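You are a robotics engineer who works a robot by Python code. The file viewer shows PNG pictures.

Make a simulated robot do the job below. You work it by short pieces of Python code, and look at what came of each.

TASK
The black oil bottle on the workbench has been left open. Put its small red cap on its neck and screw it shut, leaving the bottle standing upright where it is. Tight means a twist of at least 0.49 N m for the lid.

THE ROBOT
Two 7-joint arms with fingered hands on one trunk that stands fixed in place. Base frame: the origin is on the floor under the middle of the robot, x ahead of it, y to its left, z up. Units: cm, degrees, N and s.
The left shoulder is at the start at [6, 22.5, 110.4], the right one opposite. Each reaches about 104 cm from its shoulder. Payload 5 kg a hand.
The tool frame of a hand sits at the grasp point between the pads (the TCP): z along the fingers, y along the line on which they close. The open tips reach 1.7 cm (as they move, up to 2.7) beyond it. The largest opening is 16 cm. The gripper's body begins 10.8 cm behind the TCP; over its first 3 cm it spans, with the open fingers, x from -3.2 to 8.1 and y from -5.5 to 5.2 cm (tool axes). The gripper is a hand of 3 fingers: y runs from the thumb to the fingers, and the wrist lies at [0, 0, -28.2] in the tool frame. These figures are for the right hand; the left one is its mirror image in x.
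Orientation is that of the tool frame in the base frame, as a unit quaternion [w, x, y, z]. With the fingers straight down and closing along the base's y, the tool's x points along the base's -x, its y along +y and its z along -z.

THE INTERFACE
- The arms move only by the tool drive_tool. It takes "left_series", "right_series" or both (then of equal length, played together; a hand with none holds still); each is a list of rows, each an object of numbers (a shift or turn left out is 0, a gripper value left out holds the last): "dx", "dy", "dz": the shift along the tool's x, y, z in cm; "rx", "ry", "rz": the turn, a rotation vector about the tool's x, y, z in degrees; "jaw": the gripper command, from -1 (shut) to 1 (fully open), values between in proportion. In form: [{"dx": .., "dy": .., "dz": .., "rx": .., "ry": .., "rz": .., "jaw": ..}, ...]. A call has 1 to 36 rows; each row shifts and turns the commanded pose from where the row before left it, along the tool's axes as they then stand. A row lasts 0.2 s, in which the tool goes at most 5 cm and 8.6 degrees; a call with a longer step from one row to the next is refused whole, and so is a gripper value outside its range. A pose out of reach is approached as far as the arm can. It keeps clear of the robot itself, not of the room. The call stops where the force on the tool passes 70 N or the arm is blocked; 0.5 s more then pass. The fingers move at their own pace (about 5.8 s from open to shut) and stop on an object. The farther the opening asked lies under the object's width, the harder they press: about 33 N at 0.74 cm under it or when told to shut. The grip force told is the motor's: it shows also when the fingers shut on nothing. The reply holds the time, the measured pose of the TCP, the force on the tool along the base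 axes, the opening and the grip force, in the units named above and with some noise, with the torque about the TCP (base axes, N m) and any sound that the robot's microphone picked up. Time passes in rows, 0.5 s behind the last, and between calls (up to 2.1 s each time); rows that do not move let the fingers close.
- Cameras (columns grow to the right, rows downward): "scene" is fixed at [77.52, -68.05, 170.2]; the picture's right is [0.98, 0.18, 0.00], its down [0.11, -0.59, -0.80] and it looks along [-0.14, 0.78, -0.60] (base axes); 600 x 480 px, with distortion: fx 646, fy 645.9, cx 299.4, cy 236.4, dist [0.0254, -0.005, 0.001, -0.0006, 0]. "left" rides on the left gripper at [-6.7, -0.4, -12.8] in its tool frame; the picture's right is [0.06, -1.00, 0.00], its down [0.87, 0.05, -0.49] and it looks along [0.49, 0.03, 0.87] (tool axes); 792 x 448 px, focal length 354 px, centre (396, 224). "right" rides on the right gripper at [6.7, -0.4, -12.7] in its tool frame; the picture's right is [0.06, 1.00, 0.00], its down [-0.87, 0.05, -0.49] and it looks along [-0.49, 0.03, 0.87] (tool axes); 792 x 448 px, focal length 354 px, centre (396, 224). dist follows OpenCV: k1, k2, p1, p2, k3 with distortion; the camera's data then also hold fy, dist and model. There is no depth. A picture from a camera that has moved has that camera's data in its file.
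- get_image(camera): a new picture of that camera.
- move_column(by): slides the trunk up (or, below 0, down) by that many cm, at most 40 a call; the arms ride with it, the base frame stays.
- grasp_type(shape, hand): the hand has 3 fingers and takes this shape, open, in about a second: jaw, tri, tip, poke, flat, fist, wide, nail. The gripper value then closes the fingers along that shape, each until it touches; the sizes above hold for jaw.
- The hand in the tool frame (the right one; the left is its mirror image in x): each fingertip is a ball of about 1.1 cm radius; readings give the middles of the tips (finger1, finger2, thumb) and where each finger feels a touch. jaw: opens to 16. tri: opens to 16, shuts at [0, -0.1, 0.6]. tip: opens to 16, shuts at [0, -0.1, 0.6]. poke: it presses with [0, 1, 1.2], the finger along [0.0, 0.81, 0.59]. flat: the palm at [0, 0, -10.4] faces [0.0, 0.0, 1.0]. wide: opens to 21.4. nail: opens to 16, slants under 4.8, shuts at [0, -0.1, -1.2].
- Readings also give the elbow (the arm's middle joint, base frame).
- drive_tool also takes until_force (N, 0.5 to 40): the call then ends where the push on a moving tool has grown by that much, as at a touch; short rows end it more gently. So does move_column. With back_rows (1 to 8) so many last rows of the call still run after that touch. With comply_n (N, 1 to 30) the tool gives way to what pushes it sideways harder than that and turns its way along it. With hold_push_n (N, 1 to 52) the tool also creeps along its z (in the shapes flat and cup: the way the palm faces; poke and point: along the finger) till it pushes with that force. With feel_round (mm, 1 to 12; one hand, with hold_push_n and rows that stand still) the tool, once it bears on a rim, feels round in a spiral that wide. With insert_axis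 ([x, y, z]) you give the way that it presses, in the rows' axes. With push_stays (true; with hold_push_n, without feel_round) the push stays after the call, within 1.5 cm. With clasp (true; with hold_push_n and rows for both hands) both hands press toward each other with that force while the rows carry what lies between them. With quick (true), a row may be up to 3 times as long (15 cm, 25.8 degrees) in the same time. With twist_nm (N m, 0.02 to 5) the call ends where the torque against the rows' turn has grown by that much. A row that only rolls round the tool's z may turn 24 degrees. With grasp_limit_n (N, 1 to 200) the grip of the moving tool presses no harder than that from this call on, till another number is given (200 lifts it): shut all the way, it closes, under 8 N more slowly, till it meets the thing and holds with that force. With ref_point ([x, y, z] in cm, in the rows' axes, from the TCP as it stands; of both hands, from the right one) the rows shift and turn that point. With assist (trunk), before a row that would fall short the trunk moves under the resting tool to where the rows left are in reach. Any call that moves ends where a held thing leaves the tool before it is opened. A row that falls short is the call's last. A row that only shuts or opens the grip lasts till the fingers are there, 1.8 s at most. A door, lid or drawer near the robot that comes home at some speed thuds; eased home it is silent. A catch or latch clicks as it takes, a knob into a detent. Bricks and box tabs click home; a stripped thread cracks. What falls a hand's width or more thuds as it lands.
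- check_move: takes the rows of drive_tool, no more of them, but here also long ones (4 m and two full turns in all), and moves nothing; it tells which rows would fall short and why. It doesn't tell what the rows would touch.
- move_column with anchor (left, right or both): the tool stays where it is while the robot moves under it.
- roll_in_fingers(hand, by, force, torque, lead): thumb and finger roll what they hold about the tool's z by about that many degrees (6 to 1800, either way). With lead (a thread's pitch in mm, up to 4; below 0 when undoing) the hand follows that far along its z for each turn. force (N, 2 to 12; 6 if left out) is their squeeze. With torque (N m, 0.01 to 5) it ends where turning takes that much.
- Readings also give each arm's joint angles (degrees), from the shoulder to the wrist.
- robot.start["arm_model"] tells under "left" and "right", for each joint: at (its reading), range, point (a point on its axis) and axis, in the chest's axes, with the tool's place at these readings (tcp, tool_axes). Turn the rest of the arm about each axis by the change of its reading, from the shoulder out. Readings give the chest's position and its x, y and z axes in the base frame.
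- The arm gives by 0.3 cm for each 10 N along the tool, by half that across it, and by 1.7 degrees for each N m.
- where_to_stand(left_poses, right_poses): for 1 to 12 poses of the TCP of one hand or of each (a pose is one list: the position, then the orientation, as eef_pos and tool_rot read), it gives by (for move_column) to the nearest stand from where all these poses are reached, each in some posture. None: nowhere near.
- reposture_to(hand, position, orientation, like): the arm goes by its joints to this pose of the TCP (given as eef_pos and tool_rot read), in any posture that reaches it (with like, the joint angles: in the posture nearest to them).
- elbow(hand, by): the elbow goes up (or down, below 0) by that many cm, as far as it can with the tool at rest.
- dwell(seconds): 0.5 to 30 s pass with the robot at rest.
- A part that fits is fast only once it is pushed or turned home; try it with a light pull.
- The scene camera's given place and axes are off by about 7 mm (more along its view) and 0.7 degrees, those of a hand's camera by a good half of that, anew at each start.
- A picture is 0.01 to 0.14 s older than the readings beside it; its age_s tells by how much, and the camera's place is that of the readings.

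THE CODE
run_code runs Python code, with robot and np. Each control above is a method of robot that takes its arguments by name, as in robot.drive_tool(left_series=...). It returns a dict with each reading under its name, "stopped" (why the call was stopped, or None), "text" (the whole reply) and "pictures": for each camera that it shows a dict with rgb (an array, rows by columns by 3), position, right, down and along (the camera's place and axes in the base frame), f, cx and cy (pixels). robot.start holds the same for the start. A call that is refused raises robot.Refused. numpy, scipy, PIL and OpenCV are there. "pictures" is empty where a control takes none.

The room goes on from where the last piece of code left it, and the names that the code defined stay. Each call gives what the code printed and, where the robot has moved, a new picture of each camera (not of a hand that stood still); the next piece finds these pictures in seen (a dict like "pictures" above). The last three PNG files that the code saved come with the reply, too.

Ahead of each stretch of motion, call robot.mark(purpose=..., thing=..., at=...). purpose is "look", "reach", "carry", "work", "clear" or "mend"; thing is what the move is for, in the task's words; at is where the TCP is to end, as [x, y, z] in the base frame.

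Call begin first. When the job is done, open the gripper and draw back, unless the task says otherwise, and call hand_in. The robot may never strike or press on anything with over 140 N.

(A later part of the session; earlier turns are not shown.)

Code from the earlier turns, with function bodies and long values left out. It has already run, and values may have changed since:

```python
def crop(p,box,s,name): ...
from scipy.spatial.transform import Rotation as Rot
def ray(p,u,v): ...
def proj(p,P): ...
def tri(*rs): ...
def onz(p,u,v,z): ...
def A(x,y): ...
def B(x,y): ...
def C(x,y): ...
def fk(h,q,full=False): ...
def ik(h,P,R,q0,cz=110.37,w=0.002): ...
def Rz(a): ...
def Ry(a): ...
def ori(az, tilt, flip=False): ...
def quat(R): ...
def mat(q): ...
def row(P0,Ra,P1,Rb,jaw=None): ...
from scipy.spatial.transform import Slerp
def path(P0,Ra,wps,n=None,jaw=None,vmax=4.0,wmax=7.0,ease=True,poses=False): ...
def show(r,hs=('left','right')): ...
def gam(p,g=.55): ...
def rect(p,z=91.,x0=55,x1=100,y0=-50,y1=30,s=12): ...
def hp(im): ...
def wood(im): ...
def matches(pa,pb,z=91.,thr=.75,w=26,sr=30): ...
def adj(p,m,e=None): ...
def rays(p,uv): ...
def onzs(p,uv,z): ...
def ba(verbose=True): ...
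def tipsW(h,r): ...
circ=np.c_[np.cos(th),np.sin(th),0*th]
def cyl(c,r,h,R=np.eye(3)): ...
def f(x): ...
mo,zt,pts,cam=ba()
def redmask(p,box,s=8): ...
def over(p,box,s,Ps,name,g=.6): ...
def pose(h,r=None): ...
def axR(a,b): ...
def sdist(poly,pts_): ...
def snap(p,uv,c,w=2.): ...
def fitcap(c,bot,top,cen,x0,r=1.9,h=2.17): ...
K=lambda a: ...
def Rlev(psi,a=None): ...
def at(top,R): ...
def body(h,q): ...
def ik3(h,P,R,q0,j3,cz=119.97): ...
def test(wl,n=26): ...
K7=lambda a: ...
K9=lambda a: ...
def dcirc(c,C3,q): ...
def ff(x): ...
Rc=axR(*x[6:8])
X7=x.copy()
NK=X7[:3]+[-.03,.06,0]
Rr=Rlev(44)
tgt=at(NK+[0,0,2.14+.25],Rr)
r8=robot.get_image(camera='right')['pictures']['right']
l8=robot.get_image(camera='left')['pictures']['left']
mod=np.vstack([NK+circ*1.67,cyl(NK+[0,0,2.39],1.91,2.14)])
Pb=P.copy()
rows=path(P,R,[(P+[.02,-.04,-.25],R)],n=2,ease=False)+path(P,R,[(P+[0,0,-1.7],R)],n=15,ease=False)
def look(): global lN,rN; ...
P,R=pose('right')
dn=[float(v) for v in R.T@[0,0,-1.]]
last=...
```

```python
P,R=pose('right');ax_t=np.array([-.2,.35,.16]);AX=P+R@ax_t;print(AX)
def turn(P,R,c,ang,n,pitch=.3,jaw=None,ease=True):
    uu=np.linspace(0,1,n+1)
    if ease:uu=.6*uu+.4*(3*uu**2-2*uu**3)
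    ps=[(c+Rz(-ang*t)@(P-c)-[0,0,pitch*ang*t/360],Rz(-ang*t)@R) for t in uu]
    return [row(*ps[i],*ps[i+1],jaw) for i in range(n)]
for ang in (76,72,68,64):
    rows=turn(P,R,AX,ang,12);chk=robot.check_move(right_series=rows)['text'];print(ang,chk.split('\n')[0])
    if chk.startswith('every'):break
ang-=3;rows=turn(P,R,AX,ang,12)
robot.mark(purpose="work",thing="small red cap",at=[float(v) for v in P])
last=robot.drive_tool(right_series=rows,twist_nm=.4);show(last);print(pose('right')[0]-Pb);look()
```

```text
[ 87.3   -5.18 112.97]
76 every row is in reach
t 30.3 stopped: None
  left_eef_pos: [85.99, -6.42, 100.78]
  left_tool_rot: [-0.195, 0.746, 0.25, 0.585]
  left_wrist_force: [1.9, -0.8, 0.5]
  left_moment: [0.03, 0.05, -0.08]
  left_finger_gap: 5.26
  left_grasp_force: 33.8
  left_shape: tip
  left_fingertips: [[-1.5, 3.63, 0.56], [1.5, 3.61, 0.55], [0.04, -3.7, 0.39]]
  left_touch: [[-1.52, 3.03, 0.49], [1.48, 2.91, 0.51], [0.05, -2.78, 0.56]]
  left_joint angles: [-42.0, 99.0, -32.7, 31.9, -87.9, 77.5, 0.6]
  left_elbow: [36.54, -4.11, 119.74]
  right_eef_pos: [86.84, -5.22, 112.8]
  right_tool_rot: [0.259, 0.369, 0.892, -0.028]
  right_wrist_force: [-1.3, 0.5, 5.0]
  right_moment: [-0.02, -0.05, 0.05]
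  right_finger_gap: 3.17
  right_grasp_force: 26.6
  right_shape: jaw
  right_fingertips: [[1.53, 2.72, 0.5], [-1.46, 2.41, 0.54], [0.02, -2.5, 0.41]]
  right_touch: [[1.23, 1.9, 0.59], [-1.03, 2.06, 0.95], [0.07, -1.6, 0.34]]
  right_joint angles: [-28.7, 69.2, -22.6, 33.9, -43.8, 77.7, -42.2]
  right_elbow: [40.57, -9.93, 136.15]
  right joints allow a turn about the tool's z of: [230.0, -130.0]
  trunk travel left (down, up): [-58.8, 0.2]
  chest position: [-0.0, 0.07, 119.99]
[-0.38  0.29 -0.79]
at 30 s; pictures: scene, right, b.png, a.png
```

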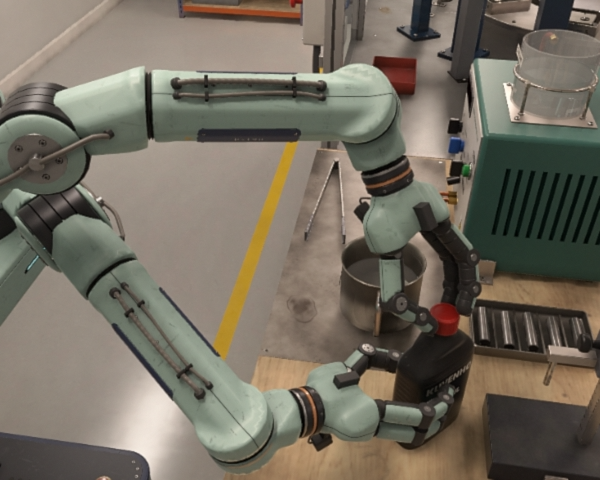

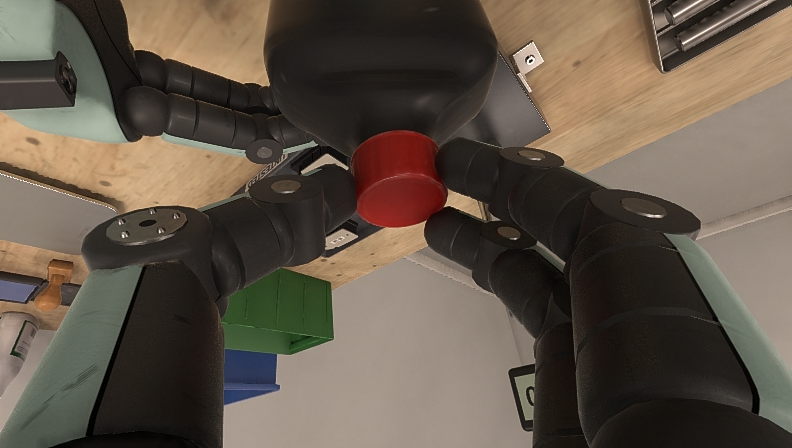

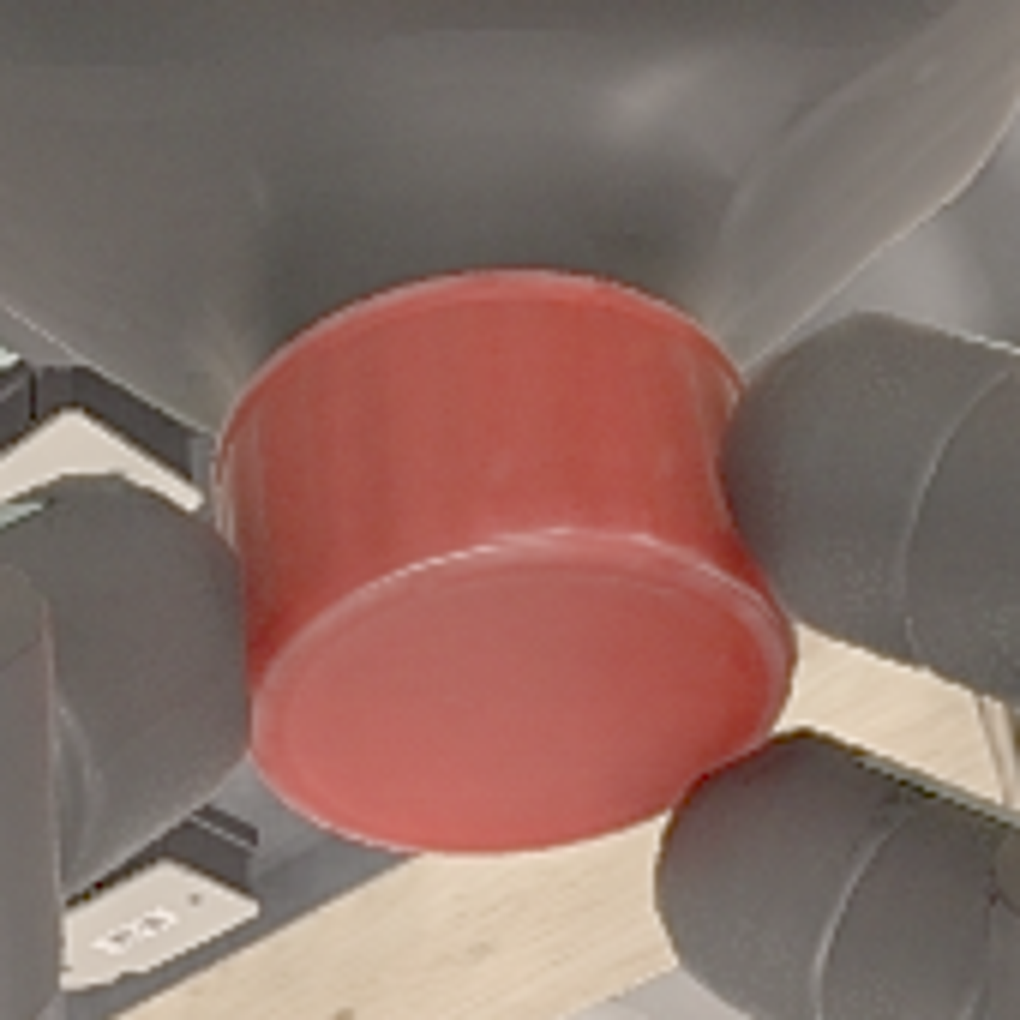

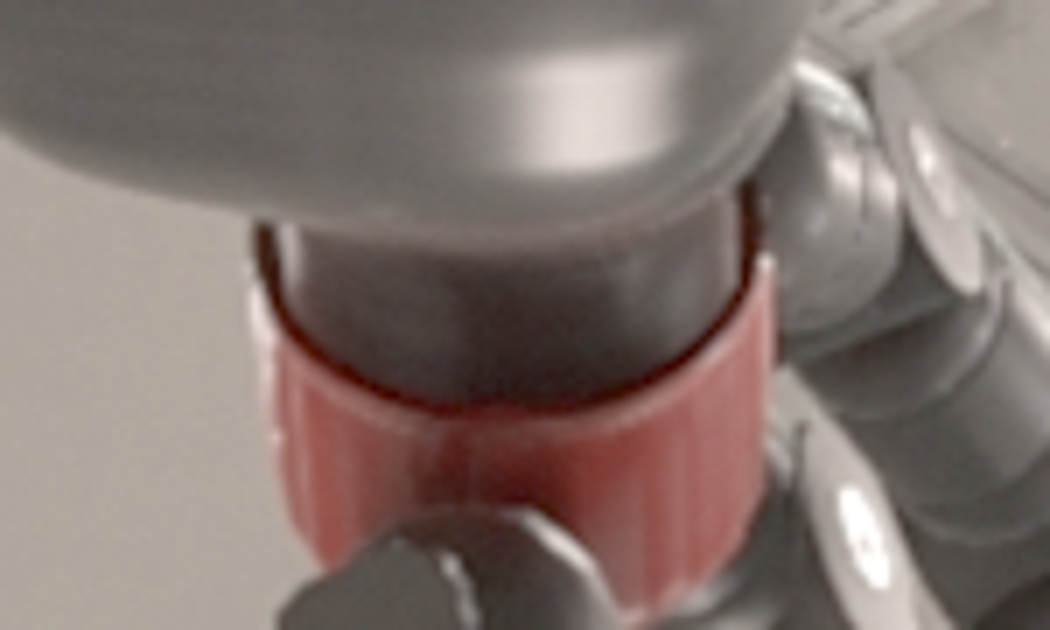

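```python
P,R=pose('right');AX2=P+R@ax_t;print(AX2)
AXY=(AX[:2]+AX2[:2])/2;ztop=113.0;total=73
G2=np.array([0,.3,.5]);TL_=31.5
def regrip(ztop,psi=55,n=13):
    P,R=pose('right');Rn=ori(psi,TL_);c1=np.r_[AXY,ztop-1.05];c0=P+R@G2
    psi0=np.degrees(np.arctan2(-R[0,1],R[1,1]))
    sl=Slerp([0,1],Rot.from_matrix([Rz(-psi0)@R,ori(0,TL_)]))
    uu=np.linspace(0,1,n+1);uu=np.clip(.6*uu+.4*(3*uu**2-2*uu**3),0,1);ps=[]
    for t in uu:
        Rt=Rz(psi0+(psi-psi0)*t)@sl(t).as_matrix();ps.append((c0+(c1-c0)*t-Rt@G2,Rt))
    return [dict(jaw=-.38)]+[row(*ps[i],*ps[i+1]) for i in range(n)]+[dict(jaw=-1.)],ps[-1]
rows,e=regrip(ztop,n=14)
chk=robot.check_move(right_series=rows+turn(*e,np.r_[AXY,112],87,13))['text'];print(chk)
if chk.startswith('every'):
    last=robot.drive_tool(right_series=rows);show(last,('right',));print(pose('right')[0],e[0]);look()
```

```text
[ 87.24  -5.13 112.82]
every row is in reach
right fingertips at the last pose, as now bent (base frame): [[87.5, -2.6, 110.9], [89.5, -4.1, 112.5], [85.8, -7.5, 111.8]]
t 37.1 stopped: None
  right_eef_pos: [87.35, -5.41, 112.18]
  right_tool_rot: [0.238, -0.444, 0.855, 0.124]
  right_wrist_force: [-0.4, 0.9, -1.1]
  right_moment: [-0.01, 0.06, 0.04]
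  right_finger_gap: 3.23
  right_grasp_force: 22.5
  right_shape: jaw
  right_fingertips: [[1.55, 2.74, 0.57], [-1.49, 2.77, 0.59], [0.02, -2.5, 0.41]]
  right_touch: [[1.05, 2.12, 0.84], [-1.17, 2.05, 0.39], [0.1, -1.76, 0.41]]
  right_joint angles: [-3.6, 66.4, 18.7, 29.6, -37.5, 79.6, -158.5]
  right_elbow: [44.12, -23.19, 133.16]
  right joints allow a turn about the tool's z of: [340.0, -10.0]
  trunk travel left (down, up): [-58.8, 0.2]
  chest position: [0.05, 0.05, 119.99]
[ 87.32  -5.44 112.16] [ 87.36  -5.54 112.38]
at 37 s; pictures: scene, right, b.png, a.png
```

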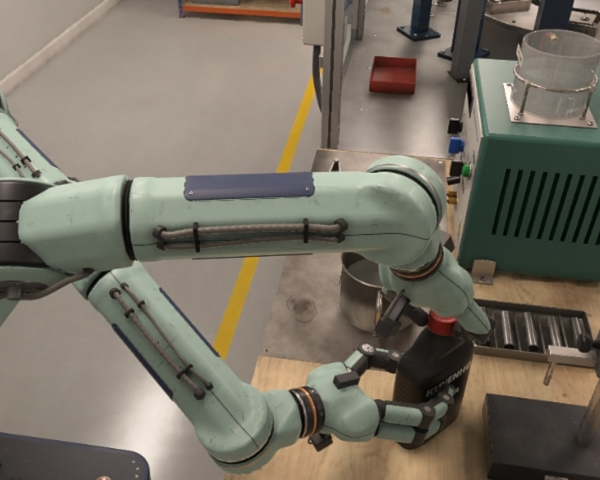

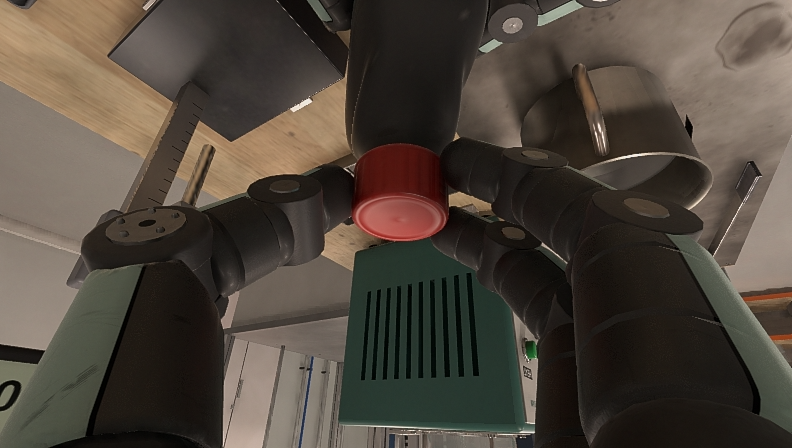

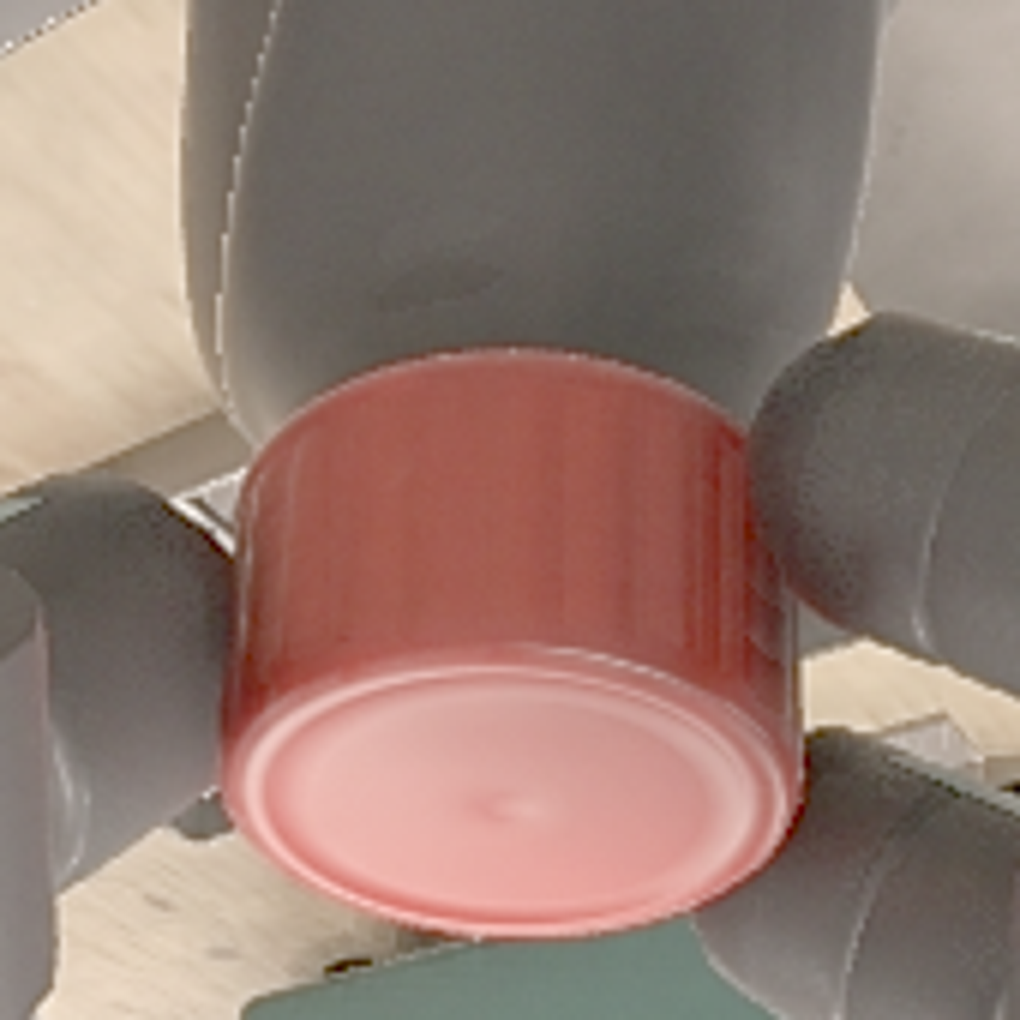

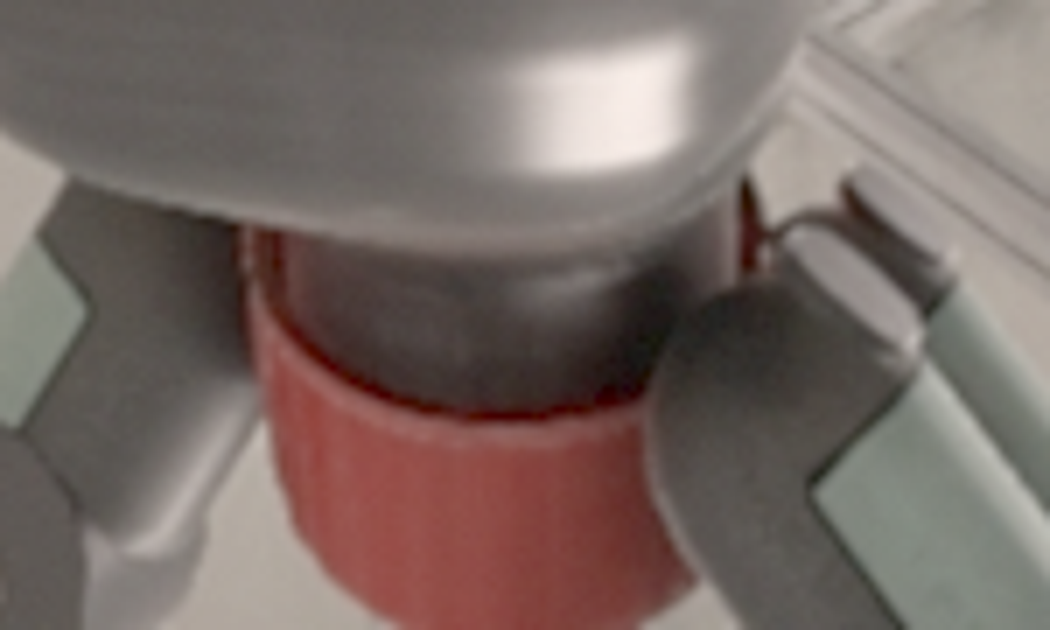

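```python
def psi_():
    R=pose('right')[1];return np.degrees(np.arctan2(-R[0,1],R[1,1]))
def stroke(ang=87,n=15,tw=.3):
    global last,total
    P,R=pose('right');p0=psi_();c=P+R@np.array([0,.35,.5])
    last=robot.drive_tool(right_series=turn(P,R,c,ang,n,pitch=.35),twist_nm=tw);total+=p0-psi_()
    show(last);P,R=pose('right');print('total',total,c,P+R@np.array([0,.35,.5]));look()
stroke()
```

```text
t 40.5 stopped: None
  left_eef_pos: [85.93, -6.39, 100.69]
  left_tool_rot: [-0.196, 0.745, 0.251, 0.586]
  left_wrist_force: [0.2, -1.7, 1.6]
  left_moment: [-0.01, -0.02, -0.11]
  left_finger_gap: 5.26
  left_grasp_force: 33.0
  left_shape: tip
  left_fingertips: [[-1.5, 3.63, 0.56], [1.5, 3.61, 0.55], [0.04, -3.7, 0.39]]
  left_touch: [[-1.55, 3.0, 0.54], [1.51, 2.92, 0.48], [0.05, -2.78, 0.61]]
  left_joint angles: [-42.1, 99.0, -32.7, 32.0, -87.9, 77.5, 0.6]
  left_elbow: [36.59, -4.01, 119.59]
  right_eef_pos: [86.91, -5.27, 112.15]
  right_tool_rot: [0.255, 0.265, 0.927, -0.074]
  right_wrist_force: [1.2, 2.8, 0.0]
  right_moment: [0.13, 0.02, 0.02]
  right_finger_gap: 3.26
  right_grasp_force: 28.6
  right_shape: jaw
  right_fingertips: [[1.55, 2.74, 0.57], [-1.49, 2.77, 0.59], [0.02, -2.5, 0.41]]
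  right_touch: [[1.12, 2.11, 0.81], [-1.24, 1.99, 0.35], [0.16, -1.68, 0.46]]
  right_joint angles: [-28.3, 71.1, -22.0, 31.4, -46.6, 80.0, -55.4]
  right_elbow: [41.18, -9.37, 134.62]
  right joints allow a turn about the tool's z of: [240.0, -120.0]
  trunk travel left (down, up): [-58.8, 0.2]
  chest position: [0.06, 0.04, 119.99]
total 159.83605211045514 [ 87.18  -5.03 111.74] [ 87.3   -5.16 111.69]
at 40 s; pictures: scene, right, b.png, a.png
```

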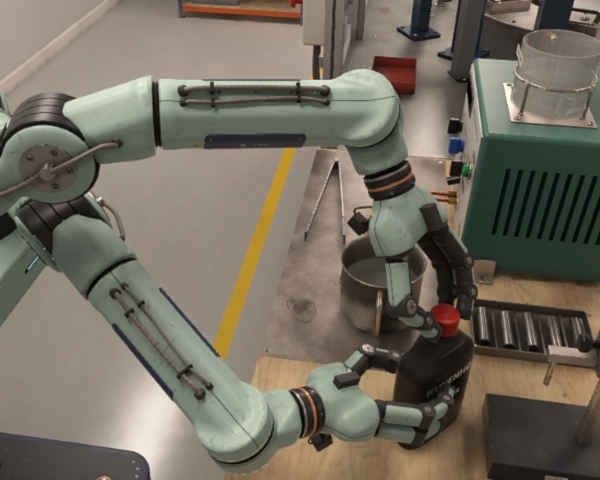

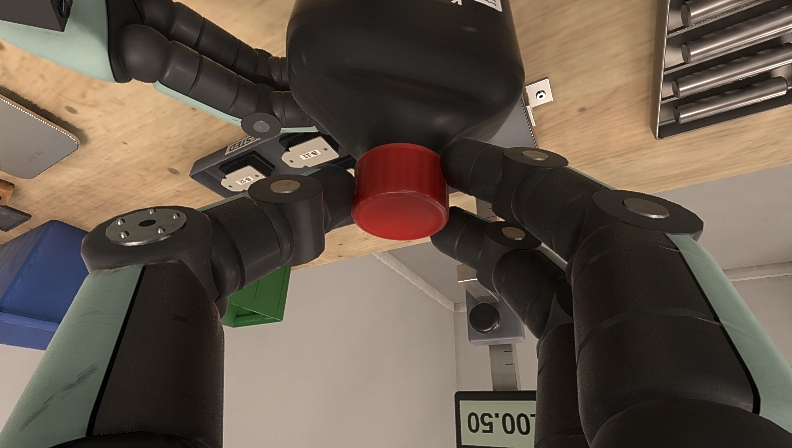

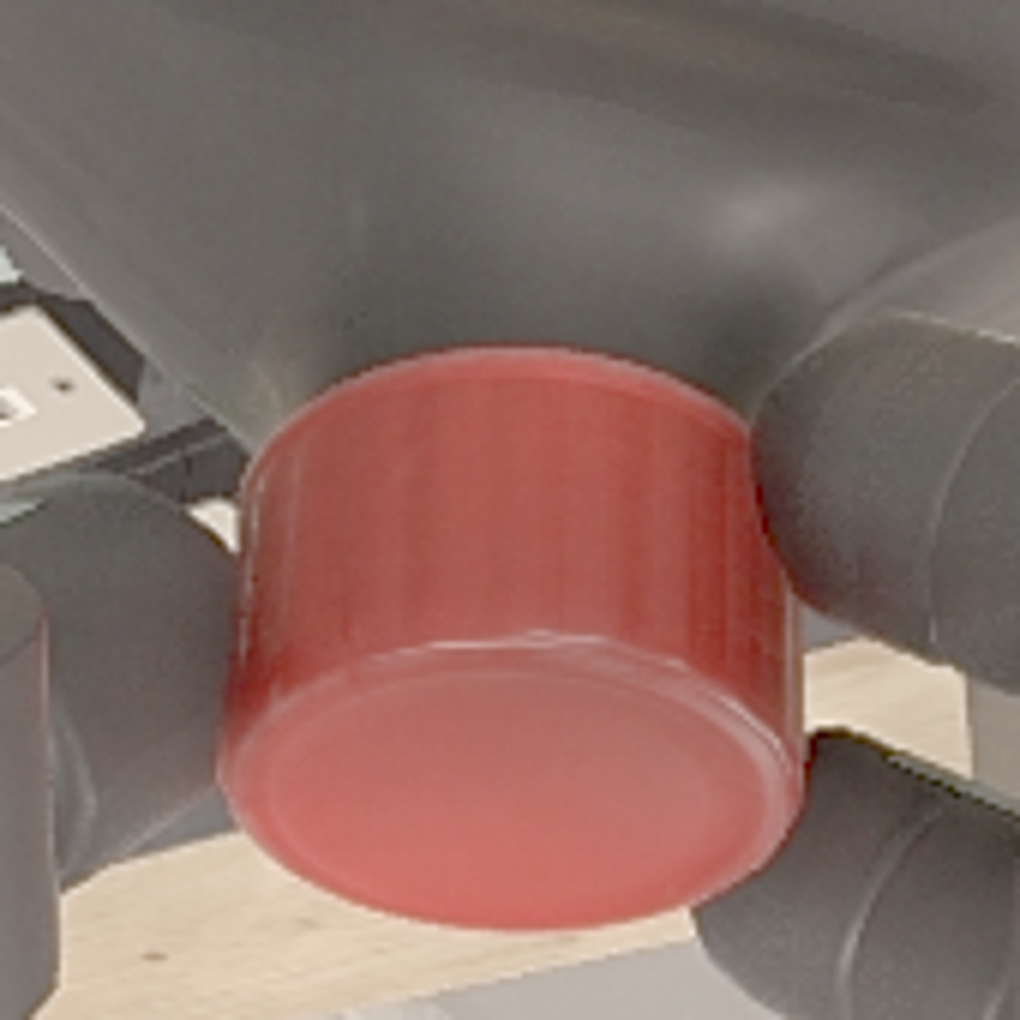

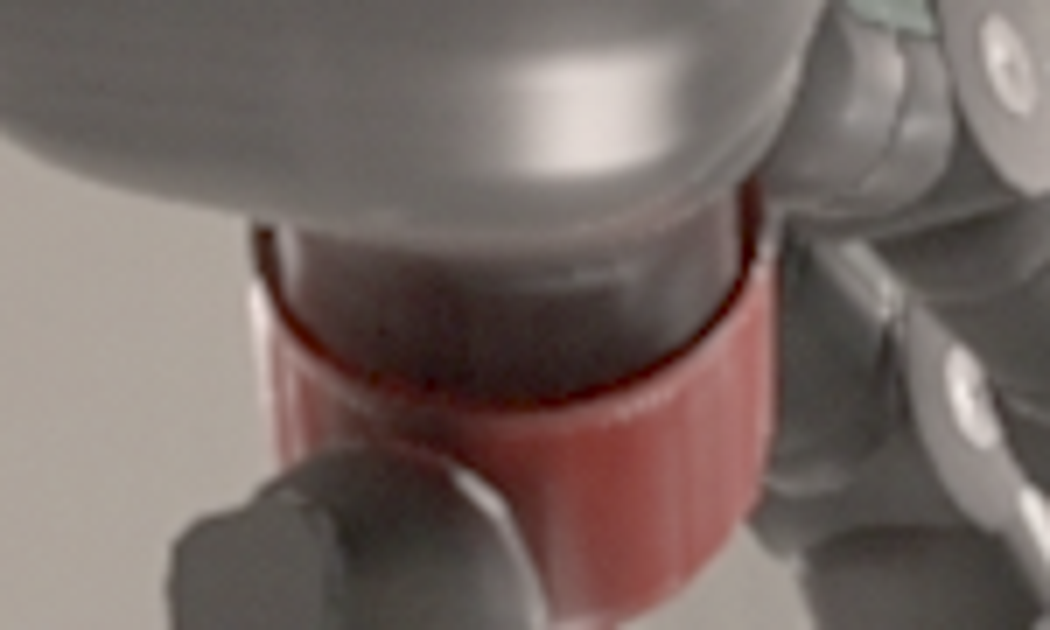

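```python
AXY=np.array([87.26,-5.15])
rows,e=regrip(112.88,n=14)
last=robot.drive_tool(right_series=rows);show(last,('right',));print(pose('right')[0],e[0])
if last['stopped'] is None and last['right_grasp_force']>15: stroke()
```

```text
t 46.6 stopped: None
  right_eef_pos: [87.22, -5.69, 112.24]
  right_tool_rot: [0.241, -0.442, 0.855, 0.123]
  right_wrist_force: [0.0, 1.9, 0.3]
  right_moment: [0.0, 0.09, -0.05]
  right_finger_gap: 3.14
  right_grasp_force: 33.3
  right_shape: jaw
  right_fingertips: [[1.52, 2.59, 0.61], [-1.49, 2.77, 0.59], [0.02, -2.5, 0.41]]
  right_touch: [[1.27, 1.86, 0.71], [-1.22, 2.03, 0.41], [0.02, -1.67, 0.32]]
  right_joint angles: [-3.0, 65.2, 19.3, 32.1, -37.3, 77.5, -157.1]
  right_elbow: [44.02, -23.93, 133.74]
  right joints allow a turn about the tool's z of: [350.0, -20.0]
  trunk travel left (down, up): [-58.8, 0.2]
  chest position: [0.04, 0.04, 119.99]
[ 87.25  -5.65 112.28] [ 87.36  -5.54 112.26]
t 50.1 stopped: None
  left_eef_pos: [85.9, -6.43, 100.7]
  left_tool_rot: [-0.195, 0.746, 0.249, 0.586]
  left_wrist_force: [-0.3, -1.4, 1.0]
  left_moment: [0.03, 0.02, -0.13]
  left_finger_gap: 5.21
  left_grasp_force: 33.2
  left_shape: tip
  left_fingertips: [[-1.5, 3.63, 0.56], [1.5, 3.61, 0.55], [0.04, -3.7, 0.39]]
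  left_touch: [[-1.55, 2.94, 0.52], [1.49, 2.9, 0.53], [0.03, -2.9, 0.6]]
  left_joint angles: [-42.2, 98.9, -32.7, 32.2, -87.9, 77.3, 0.8]
  left_elbow: [36.49, -3.89, 119.43]
  right_eef_pos: [86.77, -5.19, 112.28]
  right_tool_rot: [0.261, 0.265, 0.925, -0.074]
  right_wrist_force: [1.1, 1.9, 0.0]
  right_moment: [0.14, 0.03, 0.2]
  right_finger_gap: 3.1
  right_grasp_force: 33.4
  right_shape: jaw
  right_fingertips: [[1.52, 2.59, 0.61], [-1.48, 2.61, 0.59], [0.02, -2.5, 0.41]]
  right_touch: [[1.27, 1.92, 0.72], [-1.16, 1.94, 0.42], [0.04, -1.74, 0.38]]
  right_joint angles: [-29.0, 70.1, -22.4, 33.9, -46.3, 77.9, -53.8]
  right_elbow: [40.8, -9.65, 135.47]
  right joints allow a turn about the tool's z of: [240.0, -120.0]
  trunk travel left (down, up): [-58.8, 0.2]
  chest position: [0.03, 0.03, 119.99]
total 246.41601836995753 [ 87.12  -5.23 111.85] [ 87.2   -5.09 111.8 ]
at 50 s; pictures: scene, b.png, a.png
```

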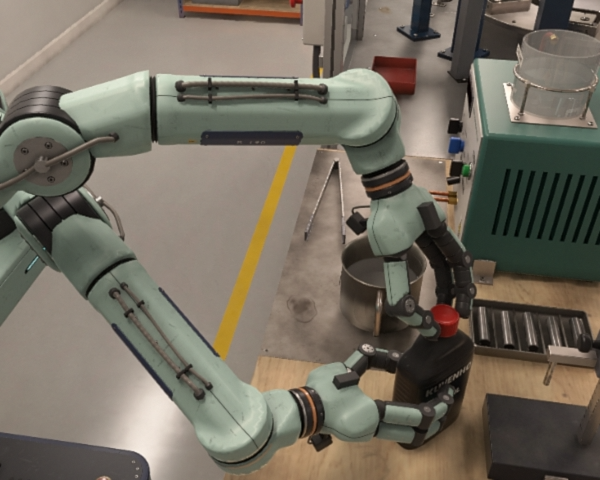

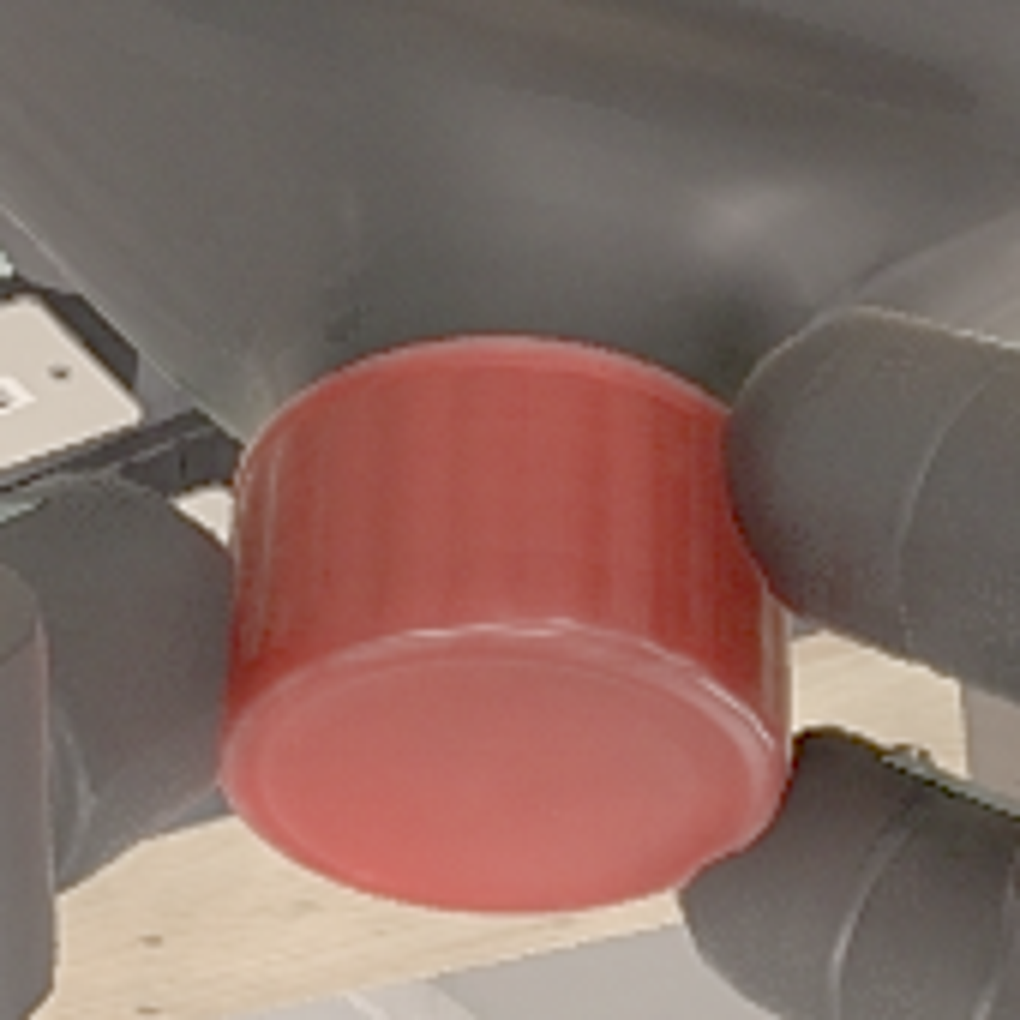

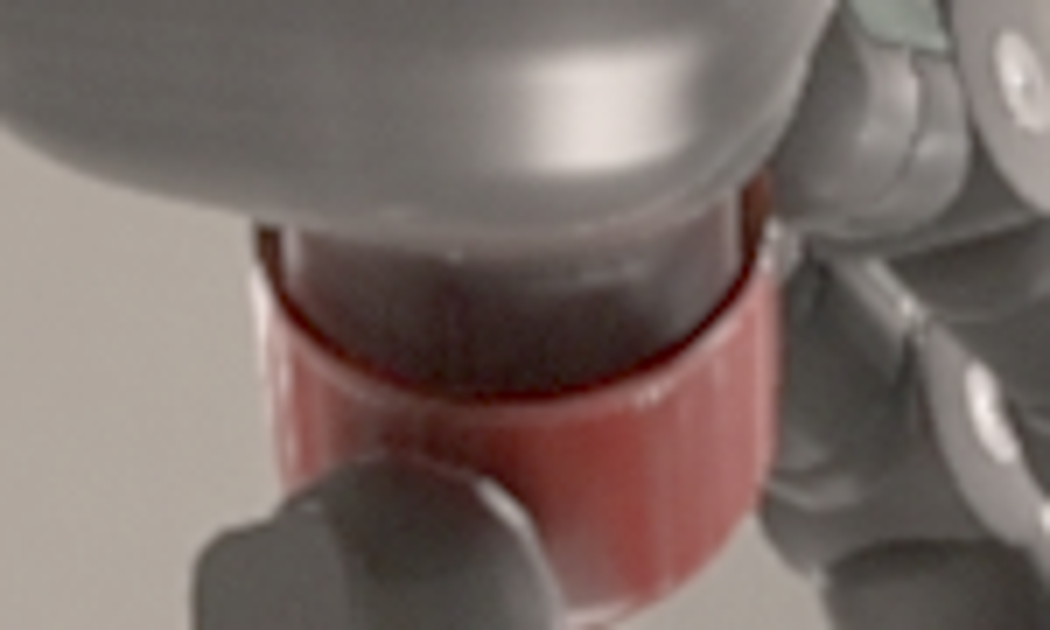

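```python
AXY=np.array([87.23,-5.12])
rows,e=regrip(112.8,psi=50,n=13)
last=robot.drive_tool(right_series=rows);show(last,('right',));print(pose('right')[0],e[0])
if last['stopped'] is None and last['right_grasp_force']>15: stroke(80,28,.5)
```

```text
t 56.0 stopped: None
  right_eef_pos: [87.33, -5.56, 112.1]
  right_tool_rot: [0.246, -0.406, 0.873, 0.113]
  right_wrist_force: [0.3, 0.3, -0.4]
  right_moment: [-0.03, 0.07, -0.03]
  right_finger_gap: 3.28
  right_grasp_force: 33.6
  right_shape: jaw
  right_fingertips: [[1.48, 2.81, 0.58], [-1.53, 2.83, 0.58], [0.02, -2.41, 0.41]]
  right_touch: [[1.26, 2.13, 0.69], [-1.33, 2.14, 0.35], [-0.08, -1.44, 0.32]]
  right_joint angles: [-2.9, 62.5, 18.5, 38.6, -36.6, 71.0, -148.5]
  right_elbow: [43.07, -24.88, 135.44]
  right joints allow a turn about the tool's z of: [340.0, -30.0]
  trunk travel left (down, up): [-58.8, 0.2]
  chest position: [0.05, 0.04, 119.99]
[ 87.3   -5.55 112.07] [ 87.29  -5.51 112.18]
t 59.5 stopped: stopped in row 8 (right hand): the torque grew by the amount asked; the commanded pose is now the measured one
  left_eef_pos: [86.13, -6.49, 100.81]
  left_tool_rot: [-0.19, 0.748, 0.242, 0.588]
  left_wrist_force: [-2.5, 0.5, 1.4]
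  left_moment: [0.05, -0.01, -0.24]
  left_finger_gap: 5.18
  left_grasp_force: 33.0
  left_shape: tip
  left_fingertips: [[-1.55, 3.52, 0.52], [1.48, 3.45, 0.48], [0.09, -3.74, 0.55]]
  left_touch: [[-1.45, 2.85, 0.36], [1.52, 2.71, 0.53], [0.03, -2.97, 0.55]]
  left_joint angles: [-42.6, 98.1, -32.6, 34.4, -88.3, 75.5, 2.4]
  left_elbow: [36.23, -3.93, 120.38]
  right_eef_pos: [87.35, -5.72, 112.13]
  right_tool_rot: [0.256, -0.274, 0.924, 0.073]
  right_wrist_force: [2.3, 0.1, -0.4]
  right_moment: [-0.08, 0.03, 0.27]
  right_finger_gap: 3.2
  right_grasp_force: 32.9
  right_shape: jaw
  right_fingertips: [[1.48, 2.7, 0.53], [-1.5, 2.72, 0.6], [0.02, -2.41, 0.41]]
  right_touch: [[1.32, 2.04, 0.7], [-1.19, 2.11, 0.25], [0.03, -1.62, 0.39]]
  right_joint angles: [-6.8, 56.7, 11.5, 51.0, -37.1, 57.6, -121.1]
  right_elbow: [41.29, -24.24, 139.36]
  right joints allow a turn about the tool's z of: [330.0, -60.0]
  trunk travel left (down, up): [-58.8, 0.2]
  chest position: [0.03, 0.03, 119.99]
  stopped in row 8 (right hand): the torque grew by the amount asked; the commanded pose is now the measured one
total 263.31045596023336 [ 87.2   -5.12 111.64] [ 87.33  -5.28 111.72]
at 60 s; pictures: scene, right, b.png, a.png
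```

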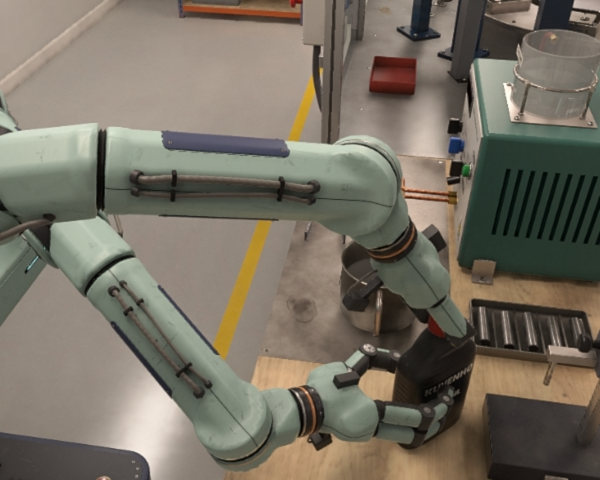

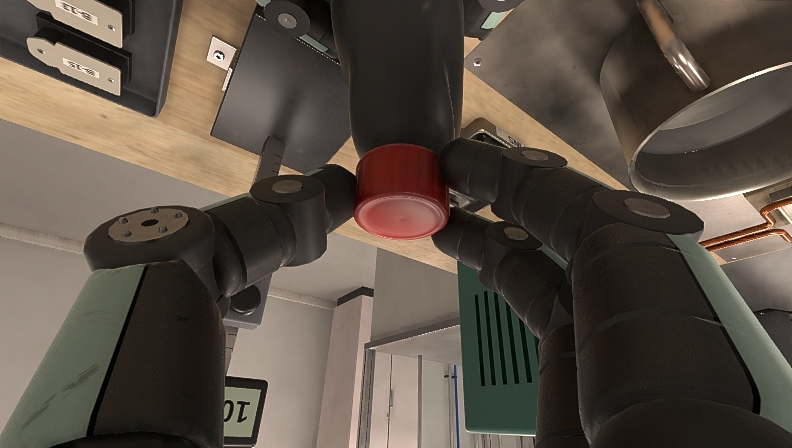

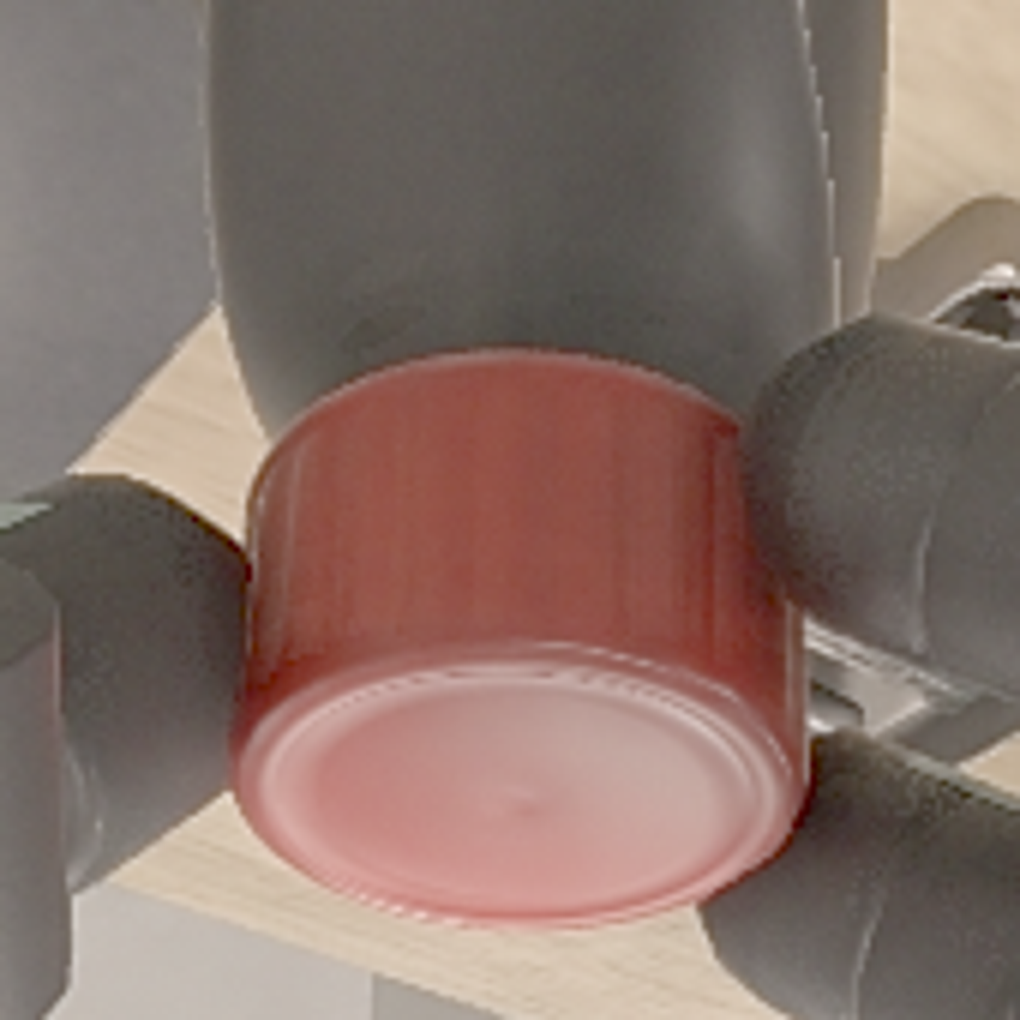

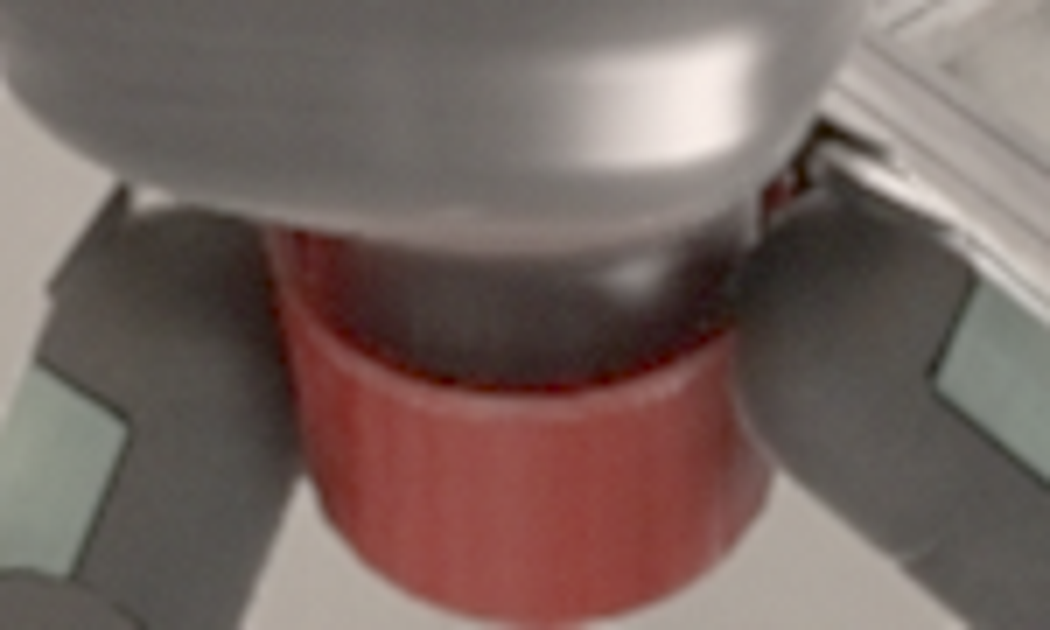

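```python
P,R=pose('right');p0=psi_();c=P+R@np.array([0,.38,.5])
last=robot.drive_tool(right_series=turn(P,R,c,7,8,pitch=.35,ease=False),twist_nm=.45);total+=p0-psi_()
show(last);print(total)
ms=[robot.get_image(camera='left') for _ in range(3)]
print([(m.get('right_moment'),m.get('left_moment'),m.get('time_s')) for m in ms]);look()
```

```text
t 62.4 stopped: None
  left_eef_pos: [86.16, -6.63, 100.76]
  left_tool_rot: [-0.188, 0.749, 0.24, 0.588]
  left_wrist_force: [-3.9, 2.2, 3.9]
  left_moment: [-0.01, -0.06, -0.57]
  left_finger_gap: 5.19
  left_grasp_force: 32.8
  left_shape: tip
  left_fingertips: [[-1.55, 3.52, 0.52], [1.55, 3.47, 0.47], [0.02, -3.89, 0.47]]
  left_touch: [[-1.55, 2.77, 0.4], [1.52, 2.68, 0.34], [-0.04, -3.06, 0.63]]
  left_joint angles: [-42.8, 97.8, -32.6, 35.2, -88.5, 74.9, 3.2]
  left_elbow: [36.34, -4.06, 120.52]
  right_eef_pos: [87.19, -5.63, 112.08]
  right_tool_rot: [0.259, -0.223, 0.938, 0.06]
  right_wrist_force: [2.9, -2.2, -0.1]
  right_moment: [-0.16, -0.01, 0.61]
  right_finger_gap: 3.2
  right_grasp_force: 32.9
  right_shape: jaw
  right_fingertips: [[1.48, 2.58, 0.54], [-1.5, 2.72, 0.6], [0.02, -2.49, 0.41]]
  right_touch: [[1.17, 1.96, 0.8], [-1.24, 2.07, 0.32], [-0.04, -1.59, 0.4]]
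  right_joint angles: [-9.2, 55.6, 8.1, 53.8, -37.8, 54.6, -111.5]
  right_elbow: [40.67, -23.26, 140.25]
  right joints allow a turn about the tool's z of: [330.0, -70.0]
  trunk travel left (down, up): [-58.8, 0.2]
  chest position: [0.01, 0.03, 119.99]
269.55948841347987
[(None, None, None), (None, None, None), (None, None, None)]
at 62 s; pictures: scene, right, b.png, a.png
```

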